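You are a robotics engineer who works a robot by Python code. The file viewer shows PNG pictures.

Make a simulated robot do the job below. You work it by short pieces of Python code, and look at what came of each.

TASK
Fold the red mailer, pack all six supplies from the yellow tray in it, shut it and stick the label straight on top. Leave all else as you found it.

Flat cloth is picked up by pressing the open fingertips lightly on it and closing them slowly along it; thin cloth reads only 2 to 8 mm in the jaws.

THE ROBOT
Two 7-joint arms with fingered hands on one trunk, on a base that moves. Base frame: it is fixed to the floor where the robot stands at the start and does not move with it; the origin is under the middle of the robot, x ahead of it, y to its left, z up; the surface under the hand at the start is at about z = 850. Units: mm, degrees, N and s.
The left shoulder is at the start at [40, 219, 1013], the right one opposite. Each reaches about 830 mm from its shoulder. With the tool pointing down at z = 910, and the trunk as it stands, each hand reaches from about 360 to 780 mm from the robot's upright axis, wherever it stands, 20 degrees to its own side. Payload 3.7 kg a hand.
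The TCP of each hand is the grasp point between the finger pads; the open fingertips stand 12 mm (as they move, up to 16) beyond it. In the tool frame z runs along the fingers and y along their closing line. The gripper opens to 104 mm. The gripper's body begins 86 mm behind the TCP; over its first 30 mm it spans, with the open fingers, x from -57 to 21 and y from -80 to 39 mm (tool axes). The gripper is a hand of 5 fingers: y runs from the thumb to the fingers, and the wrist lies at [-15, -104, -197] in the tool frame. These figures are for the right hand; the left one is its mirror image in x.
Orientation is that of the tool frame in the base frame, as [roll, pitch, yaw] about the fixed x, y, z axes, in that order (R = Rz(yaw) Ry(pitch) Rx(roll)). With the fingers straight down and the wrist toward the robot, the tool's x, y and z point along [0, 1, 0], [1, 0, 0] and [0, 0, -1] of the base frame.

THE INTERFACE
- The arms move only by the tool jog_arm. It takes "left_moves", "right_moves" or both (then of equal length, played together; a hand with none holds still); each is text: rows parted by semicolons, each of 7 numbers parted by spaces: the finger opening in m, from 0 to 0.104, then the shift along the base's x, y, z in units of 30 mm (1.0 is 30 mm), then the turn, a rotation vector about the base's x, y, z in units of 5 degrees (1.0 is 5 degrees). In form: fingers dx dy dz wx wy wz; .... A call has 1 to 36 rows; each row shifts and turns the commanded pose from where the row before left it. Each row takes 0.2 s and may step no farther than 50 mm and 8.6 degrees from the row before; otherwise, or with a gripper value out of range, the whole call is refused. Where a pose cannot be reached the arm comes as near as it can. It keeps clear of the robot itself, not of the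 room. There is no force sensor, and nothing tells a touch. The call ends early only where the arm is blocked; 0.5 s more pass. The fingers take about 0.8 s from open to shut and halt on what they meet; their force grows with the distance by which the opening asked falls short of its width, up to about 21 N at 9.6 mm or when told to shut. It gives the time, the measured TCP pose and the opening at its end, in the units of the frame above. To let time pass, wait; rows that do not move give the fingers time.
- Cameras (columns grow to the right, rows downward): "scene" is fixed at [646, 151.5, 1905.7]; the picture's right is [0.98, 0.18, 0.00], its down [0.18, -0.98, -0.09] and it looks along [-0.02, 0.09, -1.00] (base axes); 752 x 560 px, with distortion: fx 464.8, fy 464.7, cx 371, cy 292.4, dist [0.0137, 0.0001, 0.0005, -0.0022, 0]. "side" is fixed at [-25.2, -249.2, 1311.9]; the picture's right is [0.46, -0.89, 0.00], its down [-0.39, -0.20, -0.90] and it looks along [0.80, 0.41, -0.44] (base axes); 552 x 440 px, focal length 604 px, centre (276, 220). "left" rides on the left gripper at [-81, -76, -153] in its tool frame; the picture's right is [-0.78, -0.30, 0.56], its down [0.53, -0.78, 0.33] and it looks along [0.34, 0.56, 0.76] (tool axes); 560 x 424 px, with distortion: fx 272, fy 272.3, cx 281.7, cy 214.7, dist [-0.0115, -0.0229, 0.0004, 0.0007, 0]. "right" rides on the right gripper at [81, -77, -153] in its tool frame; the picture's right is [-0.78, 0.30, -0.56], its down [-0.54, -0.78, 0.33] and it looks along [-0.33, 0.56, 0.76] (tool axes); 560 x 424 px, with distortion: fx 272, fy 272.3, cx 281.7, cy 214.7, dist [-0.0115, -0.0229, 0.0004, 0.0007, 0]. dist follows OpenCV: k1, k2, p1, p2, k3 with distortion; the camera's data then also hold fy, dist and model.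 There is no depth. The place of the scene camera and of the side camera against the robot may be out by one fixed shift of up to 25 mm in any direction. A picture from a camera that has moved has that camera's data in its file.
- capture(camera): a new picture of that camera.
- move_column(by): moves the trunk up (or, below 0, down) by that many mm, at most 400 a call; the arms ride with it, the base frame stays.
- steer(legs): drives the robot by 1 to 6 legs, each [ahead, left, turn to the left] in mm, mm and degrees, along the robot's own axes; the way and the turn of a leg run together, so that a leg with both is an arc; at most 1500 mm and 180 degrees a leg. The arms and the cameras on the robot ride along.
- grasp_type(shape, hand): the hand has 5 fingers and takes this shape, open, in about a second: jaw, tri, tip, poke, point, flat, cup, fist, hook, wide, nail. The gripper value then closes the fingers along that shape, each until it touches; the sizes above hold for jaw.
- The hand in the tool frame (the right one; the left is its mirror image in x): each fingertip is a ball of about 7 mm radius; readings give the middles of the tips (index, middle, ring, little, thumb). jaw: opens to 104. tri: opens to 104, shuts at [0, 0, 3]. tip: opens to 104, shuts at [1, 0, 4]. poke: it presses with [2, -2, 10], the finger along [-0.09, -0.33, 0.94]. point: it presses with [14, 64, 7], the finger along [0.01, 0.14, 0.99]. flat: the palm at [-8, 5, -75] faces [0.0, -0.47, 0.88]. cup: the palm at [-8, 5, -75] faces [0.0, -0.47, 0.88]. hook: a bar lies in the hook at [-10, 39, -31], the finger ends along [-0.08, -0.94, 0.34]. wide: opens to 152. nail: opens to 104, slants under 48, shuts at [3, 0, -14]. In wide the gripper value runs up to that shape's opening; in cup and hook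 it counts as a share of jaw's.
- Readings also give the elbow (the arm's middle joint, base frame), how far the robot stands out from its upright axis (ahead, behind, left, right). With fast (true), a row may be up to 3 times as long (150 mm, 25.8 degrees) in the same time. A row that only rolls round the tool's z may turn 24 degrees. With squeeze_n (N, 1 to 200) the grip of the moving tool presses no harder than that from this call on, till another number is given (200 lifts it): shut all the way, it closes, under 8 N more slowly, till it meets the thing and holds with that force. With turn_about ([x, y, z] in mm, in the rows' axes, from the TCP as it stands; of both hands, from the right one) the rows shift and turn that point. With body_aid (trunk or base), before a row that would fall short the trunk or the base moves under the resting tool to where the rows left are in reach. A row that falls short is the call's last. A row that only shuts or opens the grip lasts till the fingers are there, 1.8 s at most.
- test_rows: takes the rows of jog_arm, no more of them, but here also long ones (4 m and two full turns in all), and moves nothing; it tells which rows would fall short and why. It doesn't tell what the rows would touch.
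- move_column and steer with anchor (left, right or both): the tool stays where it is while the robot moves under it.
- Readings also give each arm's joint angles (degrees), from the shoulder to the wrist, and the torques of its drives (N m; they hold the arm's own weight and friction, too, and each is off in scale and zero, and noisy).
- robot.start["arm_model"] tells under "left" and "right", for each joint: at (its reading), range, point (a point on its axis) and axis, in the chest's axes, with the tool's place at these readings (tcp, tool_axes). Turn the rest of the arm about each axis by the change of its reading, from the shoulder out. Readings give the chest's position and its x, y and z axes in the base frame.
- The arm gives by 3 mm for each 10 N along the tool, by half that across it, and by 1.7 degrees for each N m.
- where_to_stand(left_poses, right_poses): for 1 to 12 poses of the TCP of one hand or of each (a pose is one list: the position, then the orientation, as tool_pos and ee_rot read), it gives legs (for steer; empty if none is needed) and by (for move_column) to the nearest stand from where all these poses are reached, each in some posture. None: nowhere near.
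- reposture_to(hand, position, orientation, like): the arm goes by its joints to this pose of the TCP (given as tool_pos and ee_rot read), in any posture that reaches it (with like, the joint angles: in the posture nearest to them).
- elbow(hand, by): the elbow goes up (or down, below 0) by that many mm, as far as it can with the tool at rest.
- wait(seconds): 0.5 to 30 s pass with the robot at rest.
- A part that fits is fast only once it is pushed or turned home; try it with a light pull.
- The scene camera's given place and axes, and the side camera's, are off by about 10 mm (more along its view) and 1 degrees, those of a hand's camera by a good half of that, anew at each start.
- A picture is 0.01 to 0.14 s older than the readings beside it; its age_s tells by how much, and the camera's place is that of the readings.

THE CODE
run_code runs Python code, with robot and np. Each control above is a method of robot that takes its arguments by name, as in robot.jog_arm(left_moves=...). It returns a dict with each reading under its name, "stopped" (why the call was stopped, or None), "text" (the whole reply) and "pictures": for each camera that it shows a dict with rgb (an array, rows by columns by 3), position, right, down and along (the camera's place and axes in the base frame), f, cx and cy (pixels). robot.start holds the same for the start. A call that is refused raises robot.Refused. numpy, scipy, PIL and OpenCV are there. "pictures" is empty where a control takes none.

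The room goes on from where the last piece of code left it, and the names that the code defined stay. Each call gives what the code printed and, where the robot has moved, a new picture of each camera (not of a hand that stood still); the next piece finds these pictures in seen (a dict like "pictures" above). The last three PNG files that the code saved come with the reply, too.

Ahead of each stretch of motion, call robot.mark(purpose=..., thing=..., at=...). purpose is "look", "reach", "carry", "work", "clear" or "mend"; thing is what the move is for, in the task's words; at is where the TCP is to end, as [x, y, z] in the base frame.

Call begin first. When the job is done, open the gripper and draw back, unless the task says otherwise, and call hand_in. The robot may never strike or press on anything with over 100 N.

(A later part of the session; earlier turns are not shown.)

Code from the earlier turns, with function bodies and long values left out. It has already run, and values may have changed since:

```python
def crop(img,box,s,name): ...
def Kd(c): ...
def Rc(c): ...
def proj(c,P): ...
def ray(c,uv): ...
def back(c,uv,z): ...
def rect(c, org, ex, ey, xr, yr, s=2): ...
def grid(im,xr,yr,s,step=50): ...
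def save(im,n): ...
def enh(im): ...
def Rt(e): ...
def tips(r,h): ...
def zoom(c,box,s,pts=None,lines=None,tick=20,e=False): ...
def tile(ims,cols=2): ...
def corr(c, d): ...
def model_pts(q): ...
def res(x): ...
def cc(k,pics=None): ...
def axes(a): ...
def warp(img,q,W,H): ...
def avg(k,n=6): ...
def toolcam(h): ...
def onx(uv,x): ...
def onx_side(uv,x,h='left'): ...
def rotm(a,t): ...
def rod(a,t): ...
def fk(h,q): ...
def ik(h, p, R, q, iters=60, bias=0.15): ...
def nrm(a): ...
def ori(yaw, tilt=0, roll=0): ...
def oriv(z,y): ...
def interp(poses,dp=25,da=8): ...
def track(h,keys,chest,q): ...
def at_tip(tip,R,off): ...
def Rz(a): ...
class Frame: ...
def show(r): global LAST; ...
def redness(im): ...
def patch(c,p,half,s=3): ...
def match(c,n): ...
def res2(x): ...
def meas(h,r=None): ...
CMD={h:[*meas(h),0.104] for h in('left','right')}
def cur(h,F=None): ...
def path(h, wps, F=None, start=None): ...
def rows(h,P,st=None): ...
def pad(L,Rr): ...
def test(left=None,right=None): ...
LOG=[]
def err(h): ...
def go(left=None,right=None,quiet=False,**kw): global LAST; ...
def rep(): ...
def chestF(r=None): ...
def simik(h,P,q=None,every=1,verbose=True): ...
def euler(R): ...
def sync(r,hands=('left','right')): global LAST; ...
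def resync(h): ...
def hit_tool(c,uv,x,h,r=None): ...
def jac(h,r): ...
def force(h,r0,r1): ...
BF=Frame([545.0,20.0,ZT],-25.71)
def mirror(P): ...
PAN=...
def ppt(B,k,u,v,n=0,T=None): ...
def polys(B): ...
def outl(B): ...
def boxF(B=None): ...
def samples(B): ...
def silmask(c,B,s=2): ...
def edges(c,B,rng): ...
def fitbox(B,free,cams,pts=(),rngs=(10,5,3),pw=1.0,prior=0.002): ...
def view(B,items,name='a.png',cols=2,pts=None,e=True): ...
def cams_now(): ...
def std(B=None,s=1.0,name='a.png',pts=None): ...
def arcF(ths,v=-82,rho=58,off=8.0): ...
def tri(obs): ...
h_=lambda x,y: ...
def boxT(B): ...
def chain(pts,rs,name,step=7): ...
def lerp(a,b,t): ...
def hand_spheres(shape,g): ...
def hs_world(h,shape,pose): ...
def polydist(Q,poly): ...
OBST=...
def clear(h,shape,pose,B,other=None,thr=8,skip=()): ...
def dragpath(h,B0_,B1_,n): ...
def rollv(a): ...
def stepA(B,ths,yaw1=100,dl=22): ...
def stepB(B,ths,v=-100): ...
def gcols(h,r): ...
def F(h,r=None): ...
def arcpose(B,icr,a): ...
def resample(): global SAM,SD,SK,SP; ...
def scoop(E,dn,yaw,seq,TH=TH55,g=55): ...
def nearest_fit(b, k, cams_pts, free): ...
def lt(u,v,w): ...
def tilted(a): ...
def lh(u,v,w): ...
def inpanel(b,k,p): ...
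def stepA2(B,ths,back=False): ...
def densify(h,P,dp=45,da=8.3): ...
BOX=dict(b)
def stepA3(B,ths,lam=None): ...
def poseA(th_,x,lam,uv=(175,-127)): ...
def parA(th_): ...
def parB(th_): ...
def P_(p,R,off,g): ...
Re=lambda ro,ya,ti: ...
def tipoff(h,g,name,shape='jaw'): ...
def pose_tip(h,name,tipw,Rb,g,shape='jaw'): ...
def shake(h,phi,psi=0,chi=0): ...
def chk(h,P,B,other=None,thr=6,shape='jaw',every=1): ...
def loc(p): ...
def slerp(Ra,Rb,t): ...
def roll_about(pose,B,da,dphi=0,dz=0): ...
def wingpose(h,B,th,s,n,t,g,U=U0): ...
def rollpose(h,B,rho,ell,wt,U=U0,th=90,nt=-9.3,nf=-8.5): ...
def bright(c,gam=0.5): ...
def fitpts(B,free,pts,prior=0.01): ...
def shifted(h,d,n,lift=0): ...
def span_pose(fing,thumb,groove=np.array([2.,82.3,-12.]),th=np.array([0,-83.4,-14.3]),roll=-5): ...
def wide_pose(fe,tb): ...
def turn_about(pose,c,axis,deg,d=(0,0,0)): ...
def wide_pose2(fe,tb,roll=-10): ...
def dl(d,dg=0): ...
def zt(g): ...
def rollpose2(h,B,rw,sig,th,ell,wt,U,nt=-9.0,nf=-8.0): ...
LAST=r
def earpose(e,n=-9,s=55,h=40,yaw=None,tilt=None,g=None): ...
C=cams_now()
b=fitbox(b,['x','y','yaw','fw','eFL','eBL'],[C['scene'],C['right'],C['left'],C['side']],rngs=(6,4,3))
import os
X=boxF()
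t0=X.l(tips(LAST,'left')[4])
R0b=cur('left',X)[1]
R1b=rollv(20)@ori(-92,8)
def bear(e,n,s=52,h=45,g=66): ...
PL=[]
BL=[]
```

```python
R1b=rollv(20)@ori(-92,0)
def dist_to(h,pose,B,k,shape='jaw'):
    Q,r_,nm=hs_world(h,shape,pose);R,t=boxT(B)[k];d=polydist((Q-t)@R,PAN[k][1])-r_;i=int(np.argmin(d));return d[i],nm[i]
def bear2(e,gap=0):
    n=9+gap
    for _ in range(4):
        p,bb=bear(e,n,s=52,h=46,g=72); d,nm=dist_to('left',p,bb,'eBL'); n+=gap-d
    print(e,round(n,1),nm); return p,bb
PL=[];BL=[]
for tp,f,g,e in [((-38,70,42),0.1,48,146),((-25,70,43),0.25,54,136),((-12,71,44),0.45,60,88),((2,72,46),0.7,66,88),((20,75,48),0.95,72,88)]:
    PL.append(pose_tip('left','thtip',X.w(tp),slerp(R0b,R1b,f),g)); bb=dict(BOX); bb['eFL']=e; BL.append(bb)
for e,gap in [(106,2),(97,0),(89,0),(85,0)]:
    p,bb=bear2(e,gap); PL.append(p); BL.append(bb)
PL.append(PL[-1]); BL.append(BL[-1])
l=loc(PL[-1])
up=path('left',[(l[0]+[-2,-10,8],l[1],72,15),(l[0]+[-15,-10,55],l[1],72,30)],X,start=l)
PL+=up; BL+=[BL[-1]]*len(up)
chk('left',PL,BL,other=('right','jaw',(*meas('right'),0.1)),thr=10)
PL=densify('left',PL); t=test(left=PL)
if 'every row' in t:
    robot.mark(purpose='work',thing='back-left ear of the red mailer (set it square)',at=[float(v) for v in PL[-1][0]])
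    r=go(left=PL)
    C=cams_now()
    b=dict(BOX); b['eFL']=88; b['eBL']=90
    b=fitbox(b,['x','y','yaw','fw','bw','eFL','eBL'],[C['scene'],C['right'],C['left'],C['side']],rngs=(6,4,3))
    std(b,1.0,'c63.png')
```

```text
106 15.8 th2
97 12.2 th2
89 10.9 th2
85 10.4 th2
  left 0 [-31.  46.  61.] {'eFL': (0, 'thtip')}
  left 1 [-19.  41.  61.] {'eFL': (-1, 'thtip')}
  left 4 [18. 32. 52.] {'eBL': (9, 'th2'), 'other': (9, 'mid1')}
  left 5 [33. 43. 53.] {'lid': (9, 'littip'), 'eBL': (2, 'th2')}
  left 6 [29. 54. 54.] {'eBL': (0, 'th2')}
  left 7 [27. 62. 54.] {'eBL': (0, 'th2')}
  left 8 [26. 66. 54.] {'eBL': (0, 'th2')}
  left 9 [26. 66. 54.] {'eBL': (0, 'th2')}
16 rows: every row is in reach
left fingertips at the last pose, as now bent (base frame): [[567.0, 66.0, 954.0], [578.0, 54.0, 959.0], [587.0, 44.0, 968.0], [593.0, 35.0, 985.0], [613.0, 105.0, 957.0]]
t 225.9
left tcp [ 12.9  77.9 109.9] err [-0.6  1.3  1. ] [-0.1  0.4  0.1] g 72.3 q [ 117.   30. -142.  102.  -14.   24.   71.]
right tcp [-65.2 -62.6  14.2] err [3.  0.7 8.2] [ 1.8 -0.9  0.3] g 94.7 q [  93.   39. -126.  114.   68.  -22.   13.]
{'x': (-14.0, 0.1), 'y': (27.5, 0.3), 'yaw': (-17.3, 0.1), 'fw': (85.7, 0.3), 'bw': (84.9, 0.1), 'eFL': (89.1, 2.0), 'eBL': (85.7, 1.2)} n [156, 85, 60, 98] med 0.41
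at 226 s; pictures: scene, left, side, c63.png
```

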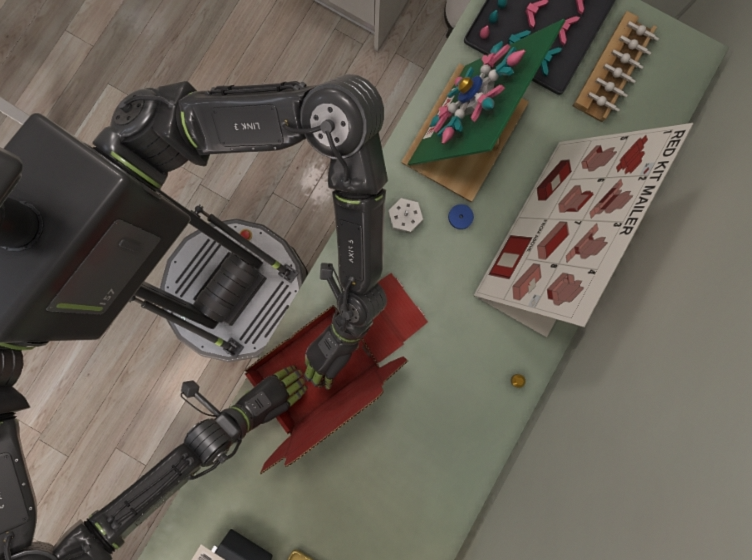

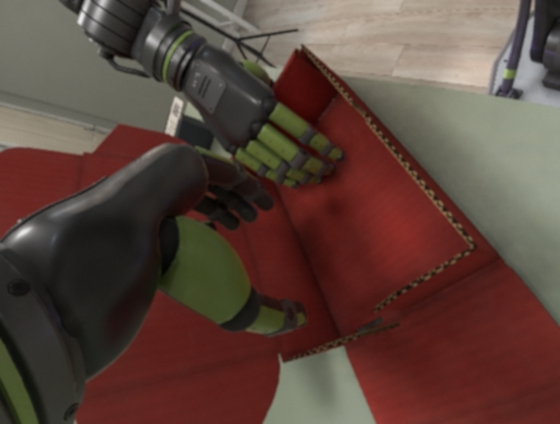

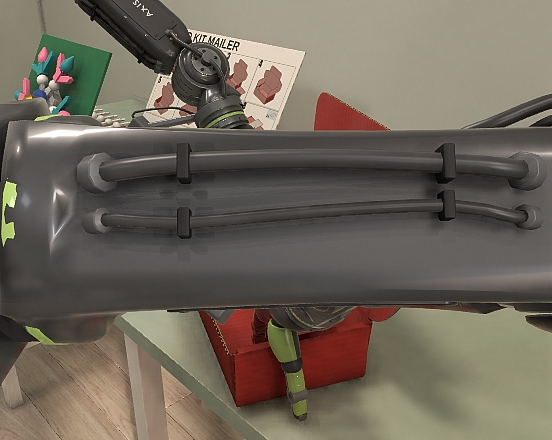

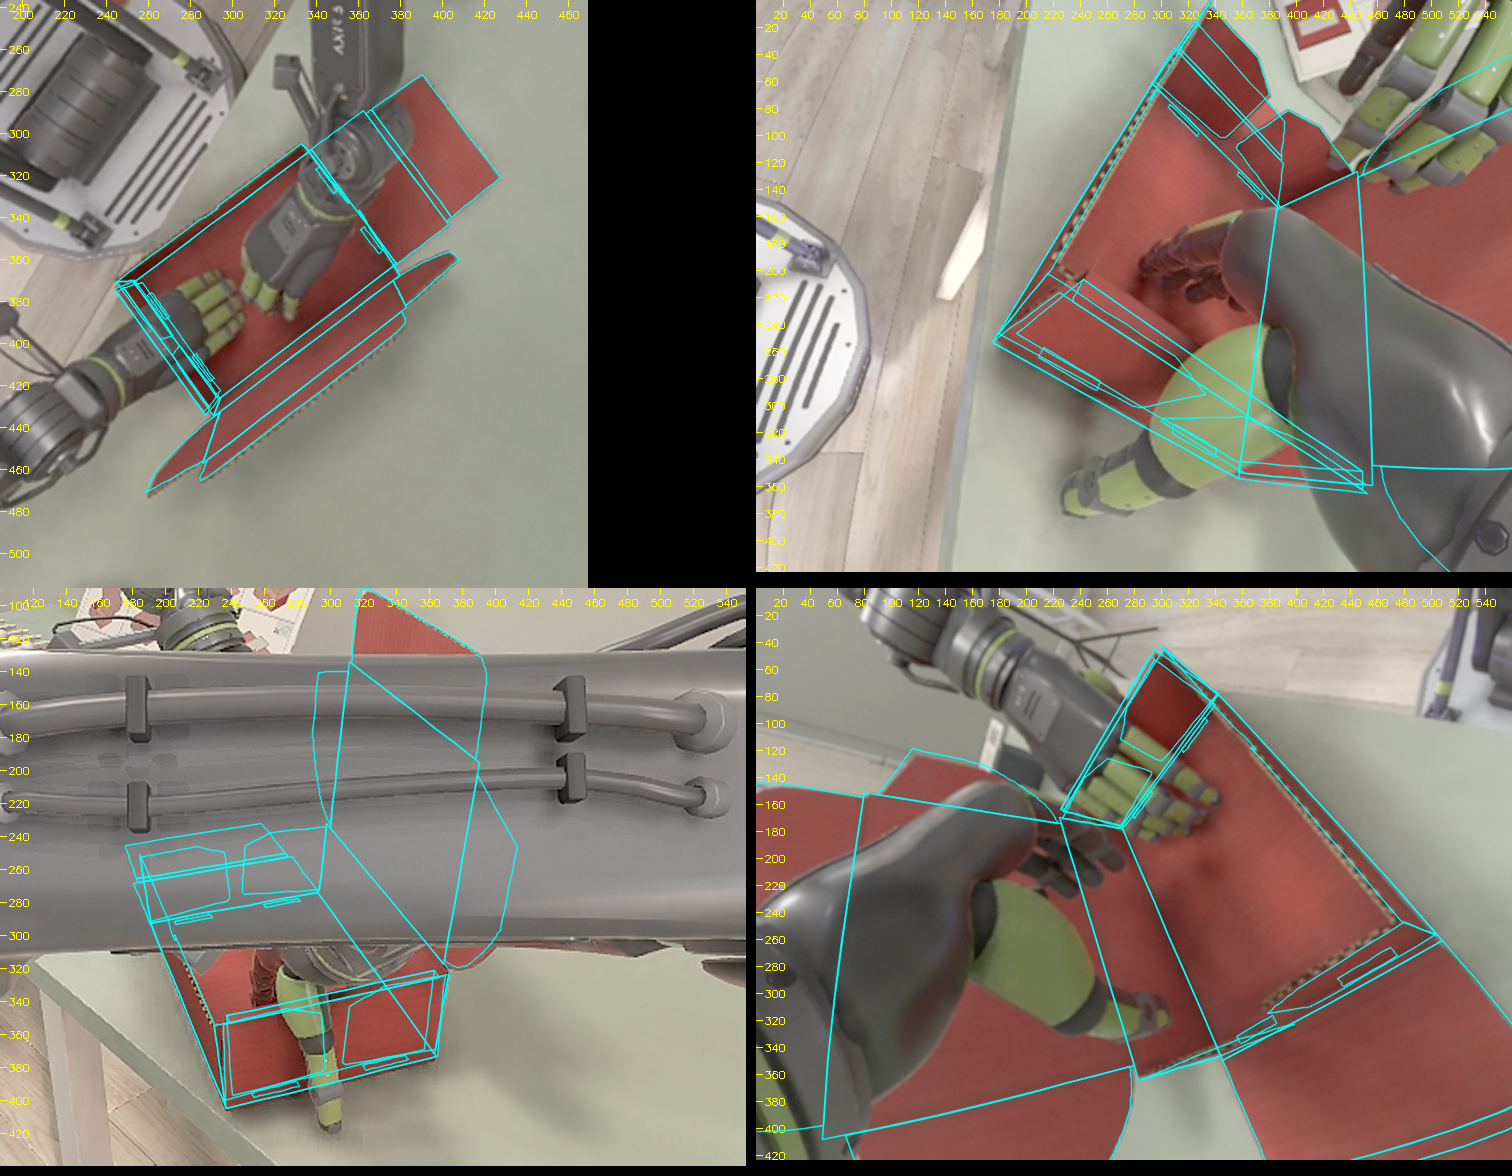

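```python
BOX.update(b); BOX['eFL']=89; BOX['eBL']=86; X=boxF(); sync(LAST,('left',))
XN=X
WS=[(0,122,-27,64,96),(10,122,-19,64,96),(22,122,-14,64,96),(35,122,-10,62,94),(48,122,-9,62,90),(60,122,-9,62,86),(71,122,-9,62,82),(81,123,-9,63,80),(89,124,-9,63,78)]
def tgt(x,y,yaw):
    b=dict(BOX); b.update(x=x,y=y,yaw=yaw); return b
for T_ in [(-90,54,20),(-95,50,20),(-100,50,16),(-92,52,23)]:
    BT=tgt(*T_); X=boxF(BT)
    PW=[wingpose('left',BT,*s,U=-48) for s in WS]
    print(T_)
    chk('left',[p for p,_ in PW],[q for _,q in PW],thr=10)
X=XN
```

```text
(-90, 54, 20)
  left 0 [-48. 268. -73.] {'iL': (-1, 'mid1')}
  left 1 [-48. 270. -44.] {'iL': (-2, 'mid1')}
  left 2 [-48. 265. -14.] {'iL': (-2, 'mid1')}
  left 3 [-48. 253.  17.] {'iL': (-2, 'mid2')}
  left 4 [-48. 235.  42.] {'iL': (0, 'mid2')}
  left 5 [-48. 215.  60.] {'iL': (1, 'midtip')}
  left 6 [-48. 193.  73.] {'iL': (1, 'midtip')}
  left 7 [-48. 172.  81.] {'iL': (1, 'midtip')}
  left 8 [-48. 154.  86.] {'iL': (0, 'midtip')}
(-95, 50, 20)
  left 0 [-48. 268. -73.] {'iL': (-1, 'mid1')}
  left 1 [-48. 270. -44.] {'iL': (-2, 'mid1')}
  left 2 [-48. 265. -14.] {'iL': (-2, 'mid1')}
  left 3 [-48. 253.  17.] {'iL': (-2, 'mid2')}
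  left 4 [-48. 235.  42.] {'iL': (0, 'mid2')}
  left 5 [-48. 215.  60.] {'iL': (1, 'midtip')}
  left 6 [-48. 193.  73.] {'iL': (1, 'midtip')}
  left 7 [-48. 172.  81.] {'iL': (1, 'midtip')}
  left 8 [-48. 154.  86.] {'iL': (0, 'midtip')}
(-100, 50, 16)
  left 0 [-48. 268. -73.] {'iL': (-1, 'mid1'), 'table': (4, 'littip')}
  left 1 [-48. 270. -44.] {'iL': (-2, 'mid1')}
  left 2 [-48. 265. -14.] {'iL': (-2, 'mid1')}
  left 3 [-48. 253.  17.] {'iL': (-2, 'mid2')}
  left 4 [-48. 235.  42.] {'iL': (0, 'mid2')}
  left 5 [-48. 215.  60.] {'iL': (1, 'midtip')}
  left 6 [-48. 193.  73.] {'iL': (0, 'midtip')}
  left 7 [-48. 172.  81.] {'iL': (1, 'midtip')}
  left 8 [-48. 154.  86.] {'iL': (0, 'midtip')}
(-92, 52, 23)
  left 0 [-48. 268. -73.] {'iL': (-1, 'mid1')}
  left 1 [-48. 270. -44.] {'iL': (-2, 'mid1')}
  left 2 [-48. 265. -14.] {'iL': (-2, 'mid1')}
  left 3 [-48. 253.  17.] {'iL': (-2, 'mid2')}
  left 4 [-48. 235.  42.] {'iL': (0, 'mid2')}
  left 5 [-48. 215.  60.] {'iL': (1, 'midtip')}
  left 6 [-48. 193.  73.] {'iL': (1, 'midtip')}
  left 7 [-48. 172.  81.] {'iL': (1, 'midtip')}
  left 8 [-48. 154.  86.] {'iL': (1, 'midtip')}
at 226 s; pictures: none, as the robot has not moved
```

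```python
BT=tgt(-92,53,20); XT=boxF(BT)
X=XT; W0=wingpose('left',BT,*WS[0],U=-48)[0]; X=XN
wait_=(W0[0]+XT.R@[0,42,-4],W0[1],W0[2]); wl=(BF.l(wait_[0]),BF.R.T@wait_[1])
print(wl[0])
p0,R0b,g0=cur('left')
PL=path('left',[((-60,170,135),slerp(R0b,wl[1],0.2),80,40),((-190,300,90),slerp(R0b,wl[1],0.6),90,40),((wl[0][0]-3,wl[0][1]+8,-10),slerp(R0b,wl[1],0.9),96,38),(wl[0],wl[1],96,35)])
# right
PR=path('right',[((-27,-101,19),ori(90,-1),96,14),((-25,-114,26),ori(90,0),45,10),((-25,-114.5,26),ori(90,0),20,10),((-25,-114.5,26),ori(90,0),0,10)],X)
PR+=[PR[-1]]*3
nP=len(PR); BR=[BOX]*nP
pin=loc(PR[-1])
for t in np.linspace(0,1,9)[1:]:
    s=t*t*(3-2*t)*0.5+t*0.5
    yaw=BOX['yaw']+(BT['yaw']-BOX['yaw'])*s
    c=BF.l(XN.w(pin[0]))*(1-s)+BF.l(XT.w(pin[0]))*s
    o=c-Rz(yaw)@pin[0]; bb=tgt(o[0],o[1],yaw); Fx=boxF(bb)
    PR.append((Fx.w(pin[0]+[0,0,1.0]),Fx.R@pin[1],0.0)); BR.append(bb)
print(len(PL),nP,len(PR))
PLp,PRp=pad(PL,PR); BR+=[BR[-1]]*(len(PLp)-len(BR))
chk('left',PLp,BR,other=[('right','jaw',q) for q in PRp],thr=25)
test(left=PLp,right=PRp)
o=simik('left',PL,every=3); o=simik('right',PR,every=4)
```

```text
[-243.27  328.28  -77.22]
15 8 16
  left 7 [-216.  191.   99.] {'sample': (20, 'wristm')}
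  left 13 [-311.  223.  -44.] {'iL': (15, 'ringtip')}
  left 14 [-308.  219.  -77.] {'table': (24, 'littip')}
  left 15 [-308.  219.  -77.] {'table': (24, 'littip')}
16 rows: every row is in reach
left fingertips at the last pose, as now bent (base frame): [[461.0, 399.0, 809.0], [478.0, 397.0, 810.0], [494.0, 399.0, 811.0], [510.0, 409.0, 815.0], [471.0, 437.0, 732.0]]
right fingertips at the last pose, as now bent (base frame): [[449.0, 53.0, 874.0], [466.0, 52.0, 873.0], [482.0, 51.0, 877.0], [498.0, 47.0, 897.0], [444.0, -64.0, 876.0]]
0 [ -5. 101. 116.] [  96.   49. -111.  106.  -58.   38.  102.] 0.0 0.0 [-195.  447.  385.] [-21. 225. 301.]
3 [-60. 170. 135.] [ 72.  71. -82. 115. -55.  48.  95.] 0.0 0.0 [-299.  511.  332.] [-76. 323. 297.]
6 [-138.  248.  108.] [ 46.  91. -76. 115. -20.  51.  55.] 0.0 0.0 [-402.  535.  361.] [-161.  437.  225.]
9 [-204.  309.   65.] [ 27.  93. -81. 101.   6.  70.  25.] 0.0 0.0 [-413.  535.  368.] [-240.  520.  131.]
12 [-246.  336.  -10.] [  6.  77. -75.  75.  14.  91.  17.] 0.0 0.0 [-401.  522.  279.] [-300.  553.    5.]
14 [-243.  328.  -77.] [  0.  58. -63.  51.   8. 102.  24.] 0.0 0.0 [-405.  476.  183.] [-306.  543.  -85.]
0 [-70. -61.  19.] [ 73.  45. -99. 115.  69. -41.   2.] 0.0 0.0 [-182. -429.  293.] [ -85. -162.  218.]
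4 [-72. -74.  26.] [ 56.  48. -78. 116.  68. -51.  -7.] 0.0 0.0 [-218. -441.  244.] [ -88. -179.  223.]
8 [-72. -73.  27.] [ 52.  47. -73. 115.  70. -54. -13.] 0.0 0.0 [-222. -437.  230.] [ -83. -178.  224.]
12 [-75. -67.  27.] [ 55.  42. -73. 107.  87. -61. -42.] 0.0 0.0 [-202. -418.  230.] [ -47. -169.  224.]
15 [-76. -63.  27.] [ 57.  38. -73. 102.  94. -68. -56.] 0.0 0.0 [-188. -401.  229.] [ -26. -156.  224.]
at 228 s; pictures: scene, side
```

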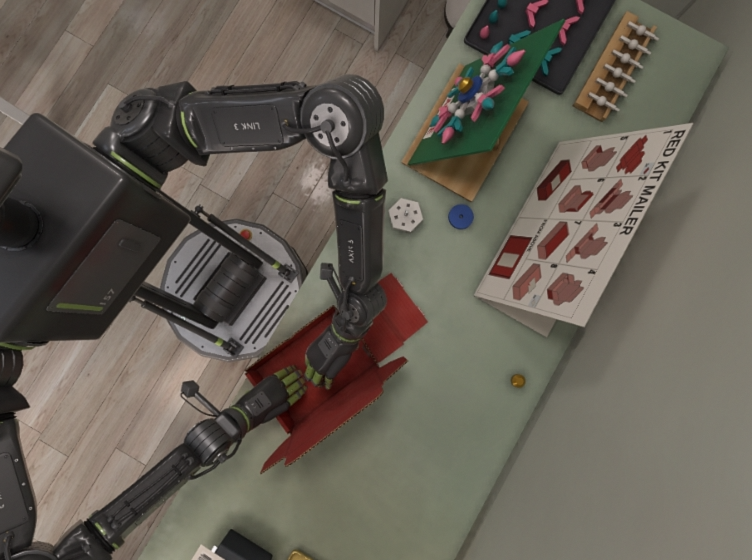

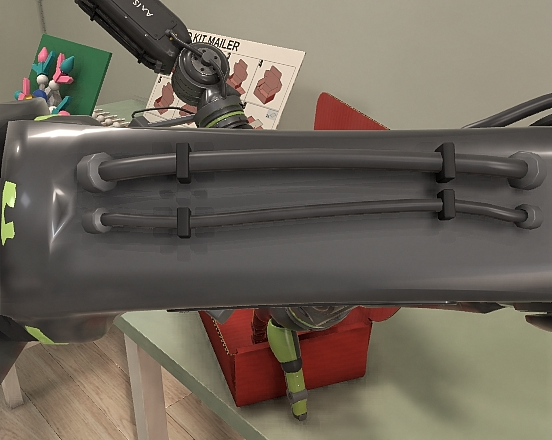

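```python
for k,(Fk,ur,vr,H) in OBST.items(): print(k,[BF.l(Fk.w([u,v,0]))[:2].round() for u in ur for v in vr],H)
print(robot.start['arm_model']['left'])
PL=path('left',[((-70,150,135),slerp(R0b,wl[1],0.15),80,40),((-215,255,100),slerp(R0b,wl[1],0.55),90,42),((wl[0][0]-10,wl[0][1]+0,-5),slerp(R0b,wl[1],0.9),96,40),(wl[0],wl[1],96,38)])
PLp,PRp=pad(PL,PR); BR+=[BR[-1]]*(len(PLp)-len(BR))
print(len(PL))
chk('left',PLp,BR,other=[('right','jaw',q) for q in PRp],thr=40)
```

```text
disp [array([  13., -477.]), array([  -1., -366.]), array([ 162., -459.]), array([ 149., -348.])] 74
hex [array([-95., 391.]), array([-95., 475.]), array([-11., 391.]), array([-11., 475.])] 50
card [array([187., 365.]), array([144., 793.]), array([401., 386.]), array([358., 814.])] 260
sample [array([-140.,  531.]), array([-169.,  829.]), array([ 59., 551.]), array([ 30., 849.])] 260
{'at': [68.69, 42.98, -22.88, 100.59, 52.61, -111.63, 25.87], 'range': [[-66.0, 170.0], [-23.0, 147.0], [-147.0, 147.0], [2.0, 144.0], [-164.0, 164.0], [-115.0, 115.0], [-172.0, 172.0]], 'point': [[38.2, 150.0, 0.7], [38.2, 218.6, 0.8], [103.1, 283.5, -24.4], [266.1, 429.2, -67.8], [323.4, 403.5, 4.7], [412.0, 322.8, 163.6], [445.2, 322.9, 119.8]], 'axis': [[0.0, -1.0, -0.0006], [0.3617, -0.0005, 0.9323], [-0.682, -0.6819, 0.2642], [0.445, -0.6737, -0.59], [-0.4451, 0.4053, -0.7985], [-0.3473, -0.9, -0.2633], [-0.6033, -0.0006, 0.7976]], 'slides': [False, False, False, False, False, False, False], 'tcp': [516.8, 308.0, -33.4], 'tool_axes': [[-0.0008, 1.0, 0.0001], [1.0, 0.0008, 0.0018], [0.0018, 0.0001, -1.0]], 'A': array([[ 0.  , -1.  , -0.  ],
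       [ 0.36, -0.  ,  0.93],
       [-0.68, -0.68,  0.26],
       [ 0.45, -0.67, -0.59],
       [-0.45,  0.41, -0.8 ],
       [-0.35, -0.9 , -0.26],
       [-0.6 , -0.  ,  0.8 ]]), 'P': array([[ 38.2, 150. ,   0.7],
       [ 38.2, 218.6,   0.8],
       [103.1, 283.5, -24.4],
       [266.1, 429.2, -67.8],
       [323.4, 403.5,   4.7],
       [412. , 322.8, 163.6],
       [445.2, 322.9, 119.8]]), 'R0': array([[-0.,  1.,  0.],
       [ 1.,  0.,  0.],
       [ 0.,  0., -1.]]), 'q0': array([  68.69,   42.98,  -22.88,  100.59,   52.61, -111.63,   25.87]), 'lo': array([ -66.,  -23., -147.,    2., -164., -115., -172.]), 'hi': array([170., 147., 147., 144., 164., 115., 172.])}
14
  left 0 [-23.  71. 118.] {'eFL': (38, 'thtip')}
  left 12 [-313.  218.  -41.] {'table': (34, 'littip')}
  left 13 [-308.  219.  -77.] {'iL': (27, 'ringtip'), 'table': (24, 'littip')}
  left 14 [-308.  219.  -77.] {'iL': (26, 'mid2'), 'table': (24, 'littip')}
  left 15 [-308.  219.  -77.] {'iL': (26, 'mid2'), 'table': (24, 'littip')}
at 228 s; pictures: none, as the robot has not moved
```

```python
t=test(left=PLp,right=PRp)
if 'every row' in t:
    robot.mark(purpose='carry',thing='red mailer (turn it so that its left wing overhangs the table edge)',at=[float(v) for v in PRp[-1][0]])
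    r=go(left=PLp,right=PRp)
    print(F('right'),F('left'))
    C=cams_now()
    b=fitbox(BT,['x','y','yaw','fw','bw','oL','lid'],[C['scene'],C['right'],C['left'],C['side']],rngs=(12,6,3))
    std(b,1.0,'c64.png')
```

```text
16 rows: every row is in reach
left fingertips at the last pose, as now bent (base frame): [[460.0, 399.0, 810.0], [477.0, 397.0, 810.0], [493.0, 399.0, 812.0], [509.0, 409.0, 815.0], [470.0, 437.0, 732.0]]
right fingertips at the last pose, as now bent (base frame): [[449.0, 53.0, 874.0], [466.0, 52.0, 873.0], [482.0, 51.0, 877.0], [498.0, 47.0, 897.0], [444.0, -64.0, 876.0]]
t 234.4
left tcp [-243.6  328.6  -76.1] err [-0.3  0.3  1.1] [ 0.1 -0.3  0.1] g 95.3 q [  27.   59. -116.   53.   34.  106.    9.]
right tcp [-75.3 -64.2  26.7] err [ 1.  -1.1 -0.3] [0.  0.2 0.1] g 0.3 q [  85.   38. -110.  102.  116.  -45.  -64.]
[ 2.4  3.  -8.4] [-0.3  2.   0.5]
{'x': (-67.5, 0.3), 'y': (48.9, 0.4), 'yaw': (9.0, 0.2), 'fw': (87.4, 0.4), 'bw': (95.4, 1.0), 'oL': (7.2, 0.2), 'lid': (-15.9, 1.3)} n [57, 56, 113, 60] med 0.53
at 234 s; pictures: scene, right, left, side, c64.png
```

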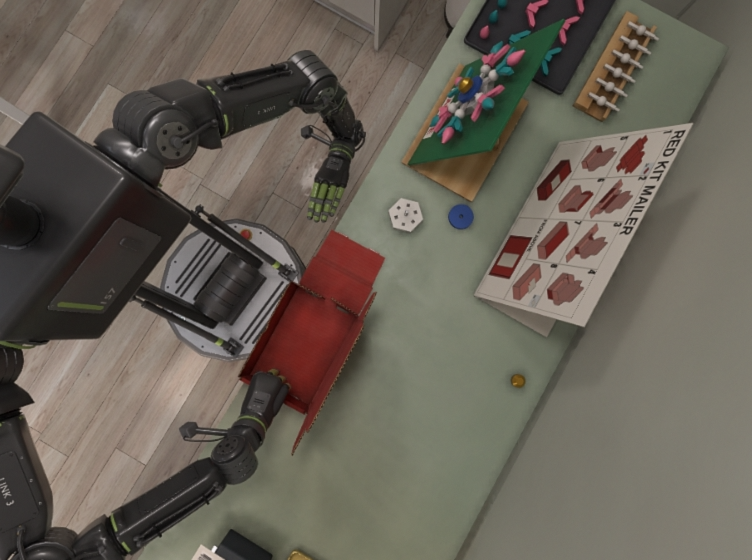

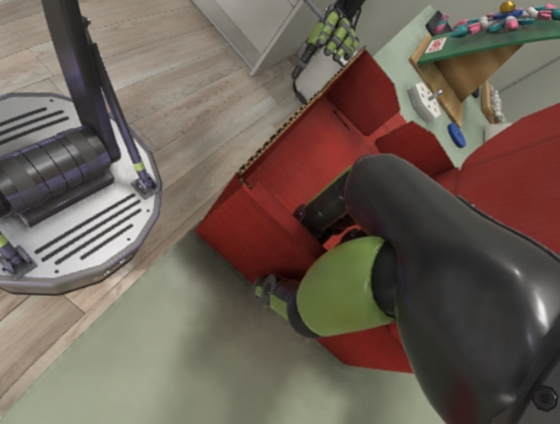

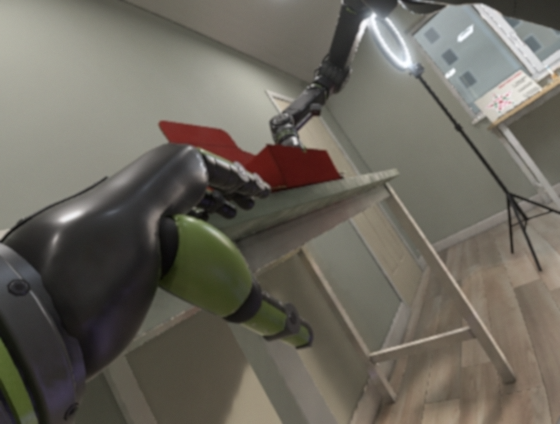

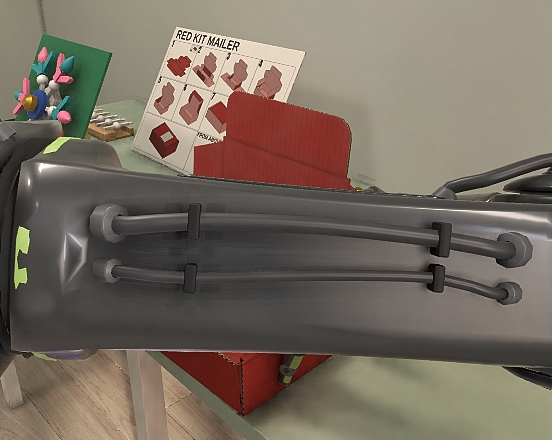

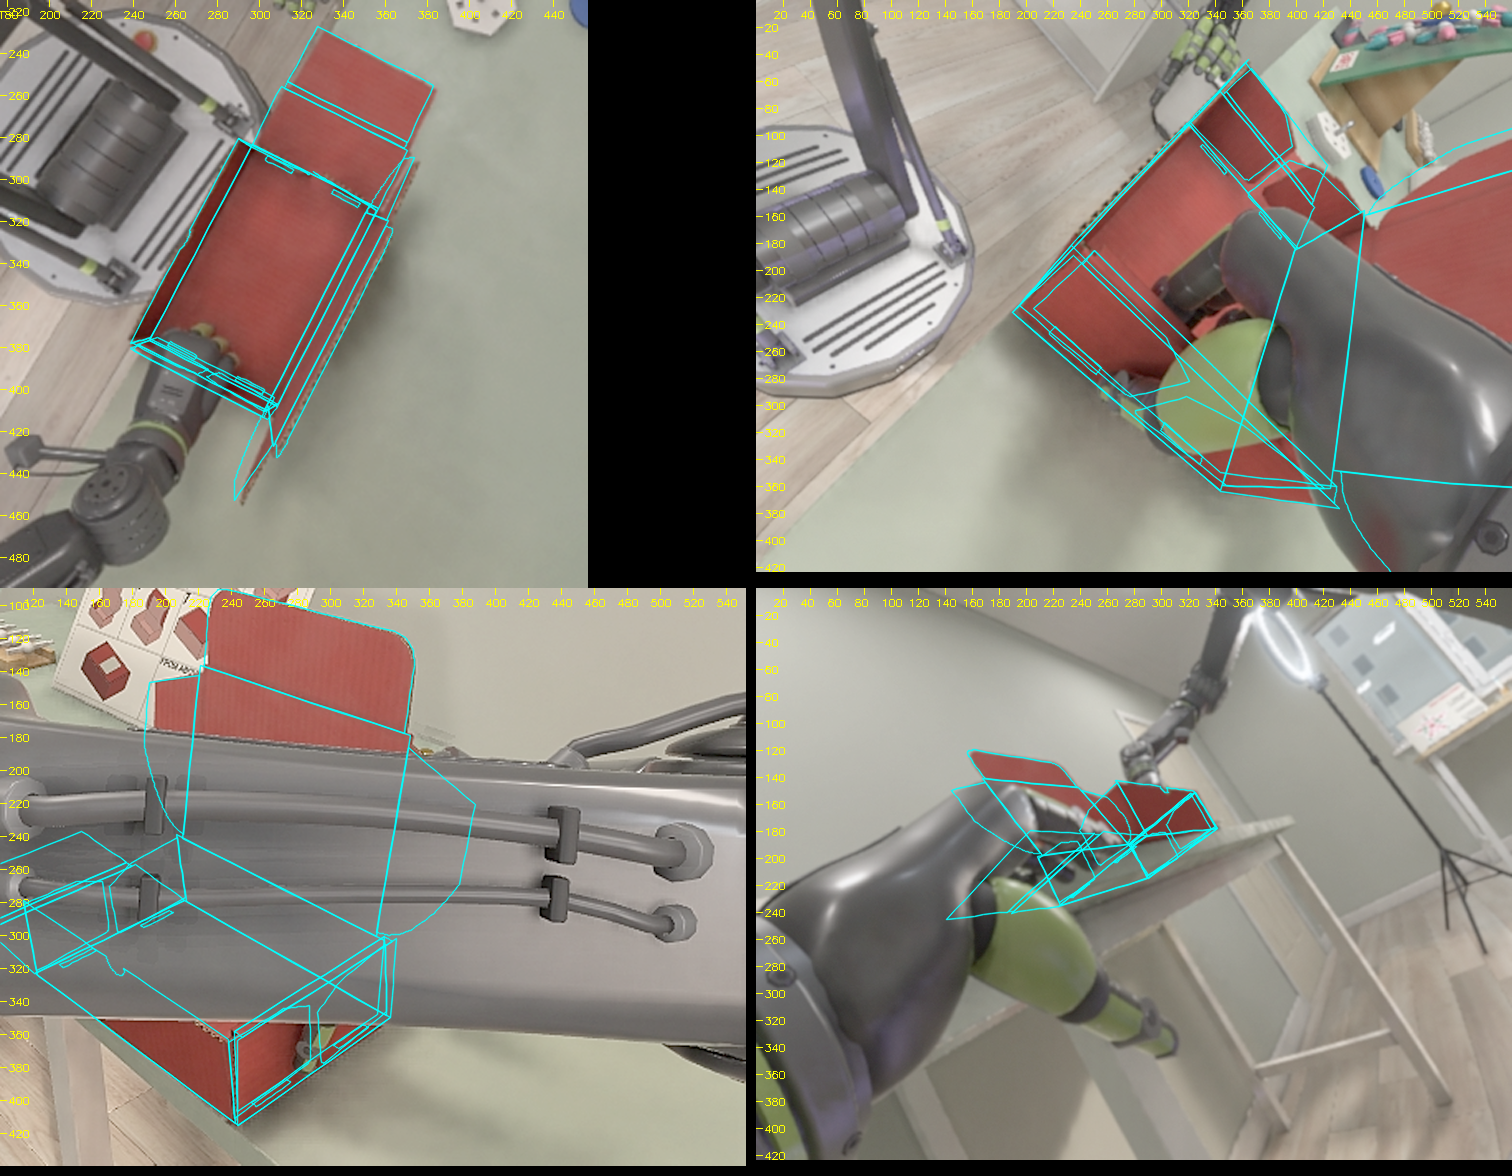

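```python
print(LAST['right_fingertips'])
b2=dict(b); b2.update(fw=85.7,bw=85,lid=-0.3,oL=0)
b2=fitbox(b2,['x','y','yaw','z','rx','ry'],[C['scene'],C['right'],C['left'],C['side']],rngs=(12,6,3))
b2=fitbox(b2,['x','y','yaw','z','rx','ry','lid','oL','fw','bw'],[C['scene'],C['right'],C['left'],C['side']],rngs=(5,3))
T=boxT(b2); R,t=T['base']; print(((tips(LAST,'right')-t)@R).round(1))
for u in (-77,77):
    for v in (-119,119): print(u,v,BF.l(ppt(b2,'base',u,v,-1.5)).round(1))
std(b2,1.0,'c65.png')
```

```text
[[5.9, 7.0, 4.3], [-11.2, 3.9, 2.6], [-26.6, 0.3, 1.2], [-42.5, 2.2, -11.7], [0.2, -12.8, 3.0]]
{'x': (-65.8, 0.2), 'y': (50.2, 0.2), 'yaw': (8.4, 0.1), 'z': (-1.7, 0.2), 'rx': (0.3, 0.1), 'ry': (0.3, 0.1)} n [102, 90, 115, 88] med 0.35
{'x': (-65.8, 0.2), 'y': (50.3, 0.3), 'yaw': (8.4, 0.1), 'z': (-1.6, 0.2), 'rx': (0.4, 0.1), 'ry': (0.1, 0.2), 'lid': (-1.6, 0.6), 'oL': (-0.2, 0.4), 'fw': (86.1, 0.3), 'bw': (85.6, 0.4)} n [106, 92, 113, 87] med 0.35
[[ -33.3 -106.1   23.2]
 [ -15.9 -105.6   24.8]
 [  -0.1 -106.    26.2]
 [  15.1 -100.8   39.1]
 [ -23.7 -124.3   24.5]]
-77 -119 [-124.7  -78.7   -2.2]
-77 119 [-159.3  156.8   -0.7]
77 -119 [ 27.7 -56.2  -2.6]
77 119 [ -7.  179.2  -1. ]
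at 234 s; pictures: c65.png
```

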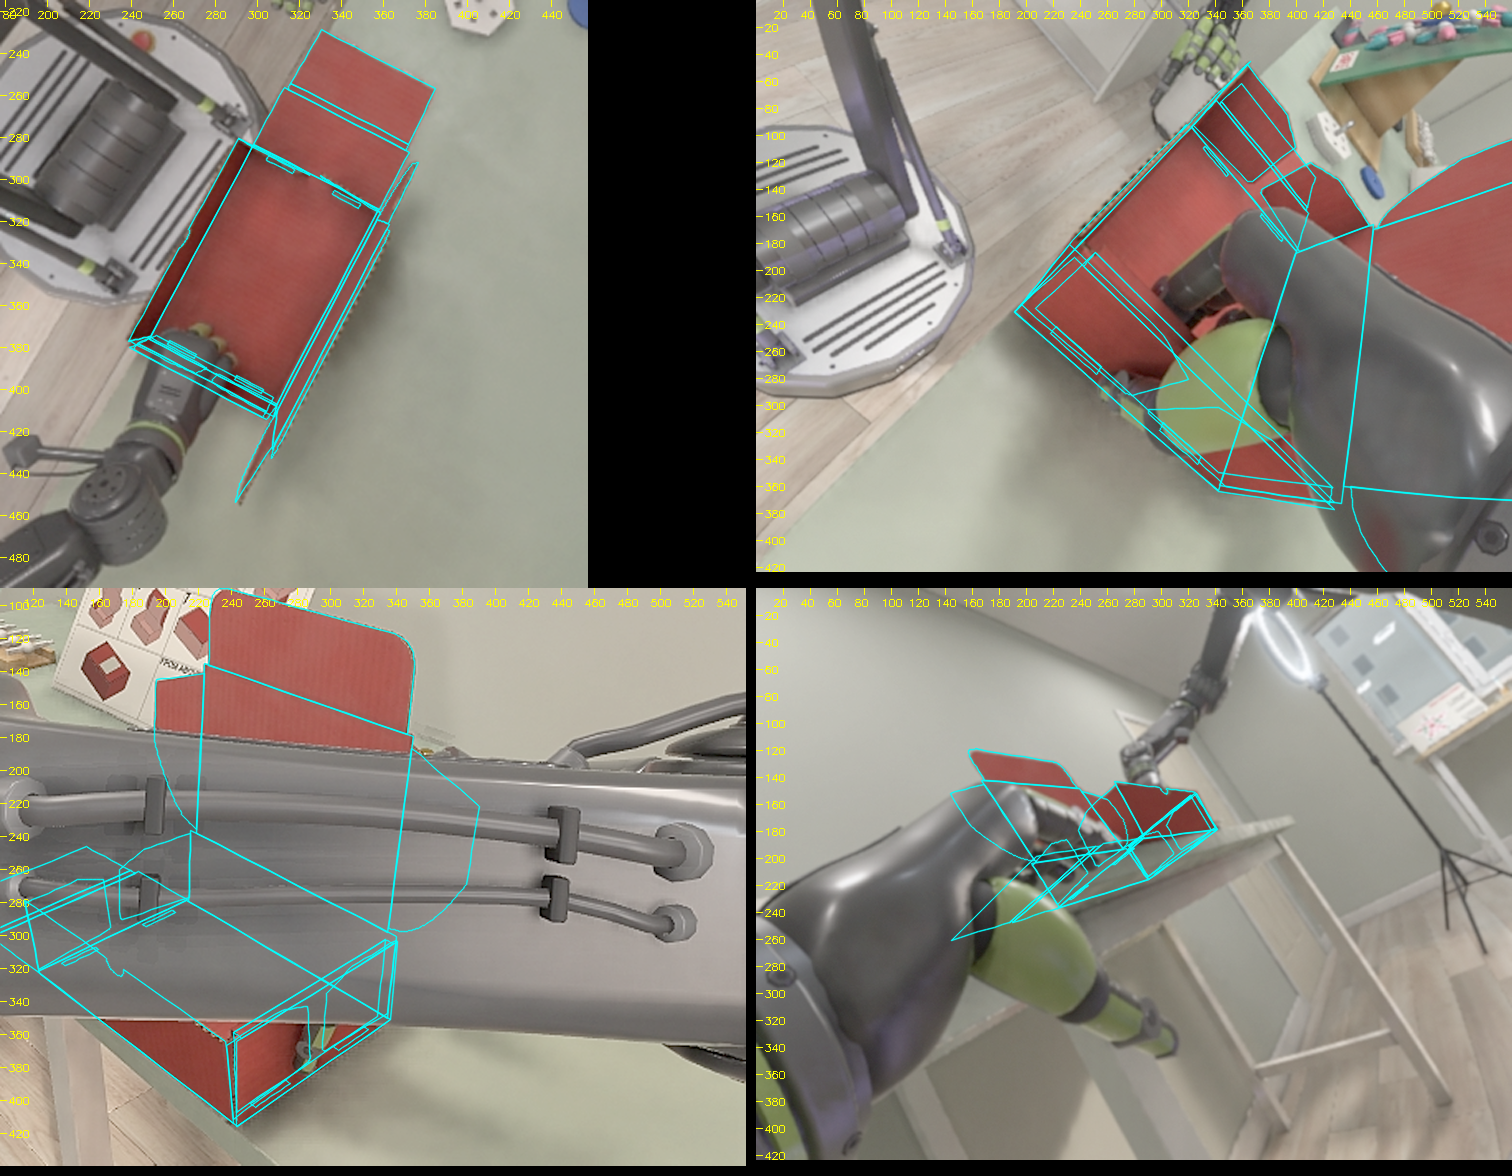

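```python
BOX.update(b2); BOX.update(z=0,rx=0,ry=0,lid=-0.8,oL=0,fw=85.8,bw=85.3); X=boxF()
c=CMD['right'][0].copy()
PR=[turn_about(CMD['right'],c,[0,0,1],a,BF.R@np.array([-3*a/12,0,0])+[0,0,z]) for a,z in [(1,2.5),(4.5,3),(8.5,3),(12,3)]]
t=test(right=PR)
if 'every row' in t:
    robot.mark(purpose='carry',thing='red mailer (turn it so that its left wing overhangs the table edge)',at=[float(v) for v in PR[-1][0]])
    r=go(right=PR)
    print(F('right'),LAST['right_fingertips'])
    C=cams_now()
    b=dict(BOX); b.update(x=-92,y=52,yaw=20)
    b=fitbox(b,['x','y','yaw','z','rx','ry'],[C['scene'],C['right'],C['left'],C['side']],rngs=(14,8,4,3))
    std(b,1.0,'c66.png')
```

```text
4 rows: every row is in reach
right fingertips at the last pose, as now bent (base frame): [[440.0, 2.0, 875.0], [457.0, 1.0, 878.0], [473.0, -1.0, 879.0], [488.0, 2.0, 892.0], [448.0, -17.0, 877.0]]
t 235.7
left tcp [-243.6  328.4  -76.1] err [-0.3  0.2  1.1] [ 0.1 -0.3  0. ] g 95.3 q [  27.   59. -116.   53.   34.  106.    9.]
right tcp [-77.4 -64.8  29.5] err [ 1.9 -1.7 -0.5] [0.  0.1 0.1] g 0.4 q [  83.   36. -107.   98.  120.  -55.  -76.]
[ 1.9  4.4 -7.8] [[5.9, 7.0, 4.3], [-10.9, 2.9, 2.8], [-28.5, -0.9, -0.1], [-42.5, 2.2, -11.7], [1.3, -13.5, 2.7]]
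{'x': (-87.5, 0.2), 'y': (49.2, 0.3), 'yaw': (18.0, 0.1), 'z': (-0.4, 0.2), 'rx': (-0.4, 0.1), 'ry': (0.3, 0.1)} n [105, 81, 135, 98] med 0.42
at 236 s; pictures: scene, right, side, c66.png
```

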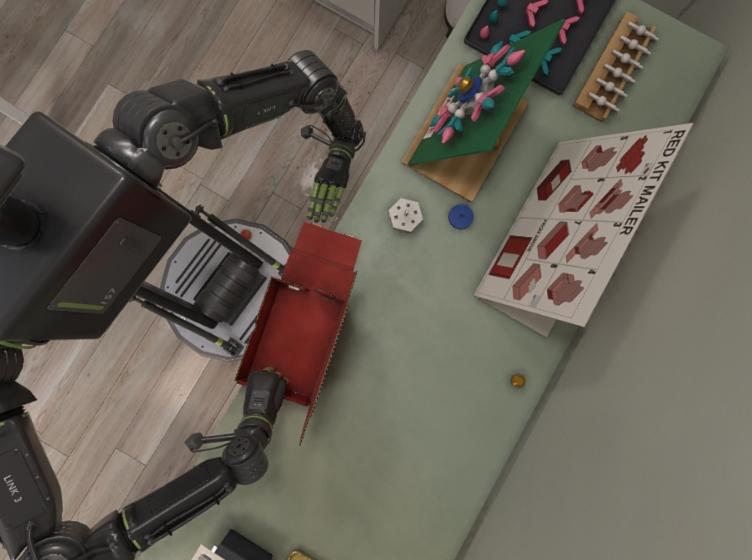

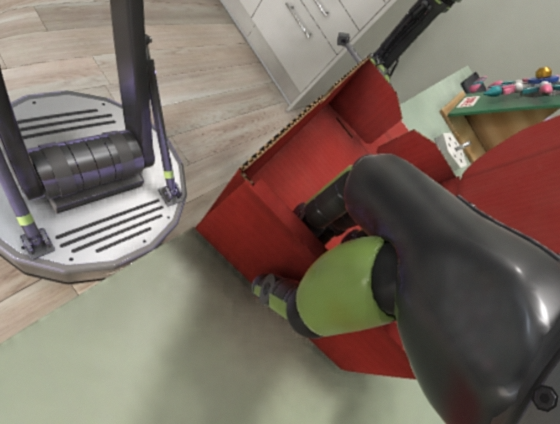

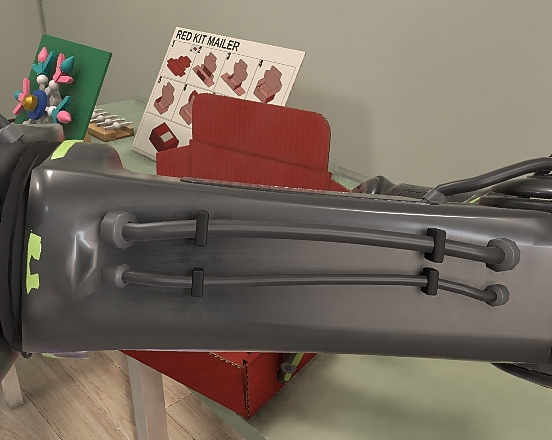

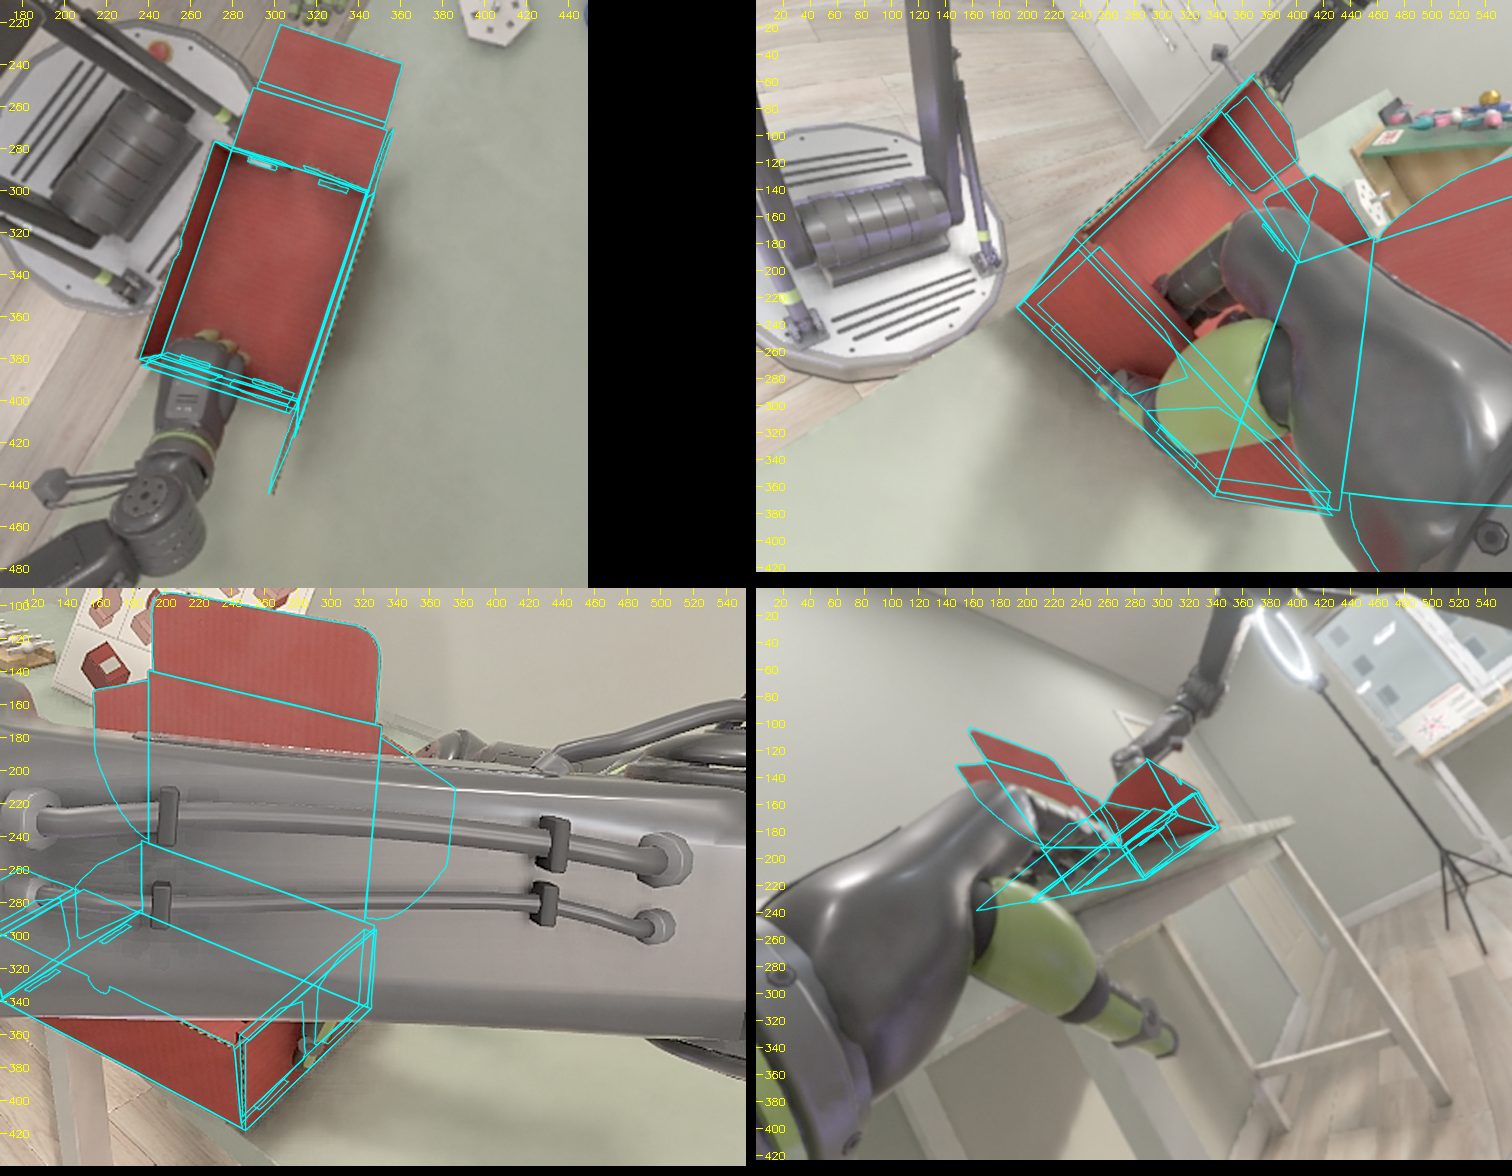

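```python
BOX.update(b); BOX.update(z=0,rx=0,ry=0); X=boxF(); sync(LAST)
print(cur('right',X)[0], euler(cur('right',X)[1]) if 'euler' in globals() else '')
pr=cur('right',X)[0]
PR=path('right',[(pr+[0,1,0],ori(101,0),30,12),((-20,-108,28),ori(97,-1),70,12),((-16,-101,25),ori(94,-2),104,12),((-16,-100,22),ori(92,-2),104,12),((-16,-100,6),ori(92,-2),104,8)],X)
chk('right',PR,BOX,thr=5)
UU=-53
PW=[wingpose('left',BOX,*s,U=UU) for s in WS]
chk('left',[p for p,_ in PW],[q for _,q in PW],thr=14)
for p,_ in PW[:3]: print(clear('left','jaw',p,BOX,thr=40).get('table'))
test(left=densify('left',[p for p,_ in PW]))
# how the right wall was rolled
for r in LOG:
    if 150<r['clock']<200:
        print(r['clock'],BF.l(r['right_tool_pos']).round(),np.round(r['right_ee_rot']),r['right_grip_width'],F('right',r),'|',BF.l(r['left_tool_pos']).round(),r['stopped'])
```

```text
[ -25.74 -111.56   29.5 ] [ 179.9    -0.1  -165.91]
  right 0 [ -26. -111.   30.] {'oR': (4, 'thtip')}
  right 4 [ -16. -100.   14.] {'base': (-2, 'midtip'), 'table': (1, 'midtip')}
  right 5 [ -16. -100.    6.] {'base': (-7, 'ixtip'), 'oR': (4, 'th0'), 'sR': (4, 'th0'), 'table': (-7, 'midtip')}
  left 0 [-53. 268. -73.] {'iL': (-1, 'mid1'), 'table': (6, 'littip')}
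  left 1 [-53. 270. -44.] {'iL': (-2, 'mid1'), 'table': (11, 'littip')}
  left 2 [-53. 265. -14.] {'iL': (-2, 'mid1')}
  left 3 [-53. 253.  17.] {'iL': (-2, 'mid2')}
  left 4 [-53. 235.  42.] {'iL': (0, 'mid2')}
  left 5 [-53. 215.  60.] {'iL': (1, 'midtip')}
  left 6 [-53. 193.  73.] {'iL': (0, 'midtip')}
  left 7 [-53. 172.  81.] {'iL': (0, 'midtip')}
  left 8 [-53. 154.  86.] {'iL': (1, 'midtip')}
(6, 'littip')
(11, 'littip')
(28, 'palm0')
10 rows: every row is in reach
left fingertips at the last pose, as now bent (base frame): [[447.0, 234.0, 982.0], [464.0, 232.0, 982.0], [481.0, 232.0, 983.0], [498.0, 247.0, 990.0], [459.0, 284.0, 884.0]]
152.1 [-226.  -65.   63.] [134.   8. 151.] 59.4 [-1.4 -2.8  1.3] | [  1. 140.  55.] None
155.1 [-161.   13.   72.] [136.   2. 145.] 49.5 [ 0.1  5.4 -1.8] | [  1. 139.  54.] None
156.3 [-161.   13.   73.] [136.   2. 145.] 50.4 [-0.8  2.4 -1.4] | [-16. 141.  56.] None
160.3 [-176. -193.  -78.] [116.   0. 146.] 95.1 [ 1.  -1.4 -3.1] | [-16. 141.  56.] None
162.8 [-162.  -81.   87.] [117.   0. 146.] 77.3 [ 0.9  1.8 -1.8] | [-20. 142.  57.] None
164.7 [-156.  -27.   73.] [145.   0. 147.] 56.5 [ 1.8  7.1 -9.6] | [-20. 142.  56.] None
166.4 [-153.  -22.   76.] [162.   1. 146.] 41.8 [  3.7  12.4 -12.3] | [-18. 143.  57.] stopped in row 5 (right hand): the arm was blocked; the commanded pose is now the measured one
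168.3 [-155.  -36.   76.] [126.  -0. 146.] 56.2 [ 0.4  3.3 -2.6] | [-18. 143.  57.] None
169.8 [-155.  -27.   58.] [157.   0. 146.] 42.2 [  1.7   5.4 -14.8] | [-19. 143.  57.] None
172.0 [-78. -62.  57.] [158.   0. 146.] 42.2 [  4.    5.3 -10.8] | [ 57. 108.  59.] None
175.1 [-78. -62.  56.] [158.   0. 146.] 42.7 [  5.1   7.7 -12.2] | [-41. 150. 127.] None
177.4 [-80. -63.  57.] [158.  -0. 146.] 44.0 [  4.1   6.8 -10.1] | [-46. 139.  69.] None
179.7 [-80. -62.  62.] [158.  -0. 146.] 42.3 [ 3.5  5.7 -8.8] | [-43. 137.  64.] None
181.0 [-80. -62.  61.] [158.  -0. 146.] 43.7 [ 2.2  4.  -7. ] | [-41. 138.  55.] None
183.1 [-80. -62.  62.] [158.  -0. 146.] 42.7 [ 2.3  4.7 -7.8] | [-38. 136.  49.] None
184.3 [-80. -62.  61.] [158.  -0. 146.] 45.0 [ 3.8  5.8 -8.6] | [-11. 127.  70.] None
186.2 [-80. -62.  62.] [158.  -0. 146.] 43.0 [ 2.5  4.2 -6.8] | [-12. 129.  65.] None
187.7 [-86. -61.  45.] [170.   0. 137.] 34.8 [  3.6   3.8 -13.9] | [-13. 129.  66.] None
189.3 [-89. -63.  35.] [180.   0. 136.] 33.6 [  3.    2.9 -19. ] | [-10. 130.  66.] None
190.6 [-89. -67.  28.] [-179.   -0.  136.] 23.3 [ 2.6  4.2 -9.5] | [-12. 129.  69.] None
194.1 [-90. -67.  28.] [180.   0. 136.] 10.1 [  5.1   9.8 -22.6] | [-36. 199. 102.] None
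196.8 [-89. -66.  29.] [-180.   -0.  136.] 36.3 [ 3.   4.7 -9.1] | [-35. 199. 102.] None
198.4 [-91. -73.  24.] [-180.   -0.  136.] 16.9 [ 3.   4.9 -8.6] | [-35. 201. 102.] None
at 236 s; pictures: scene, side
```

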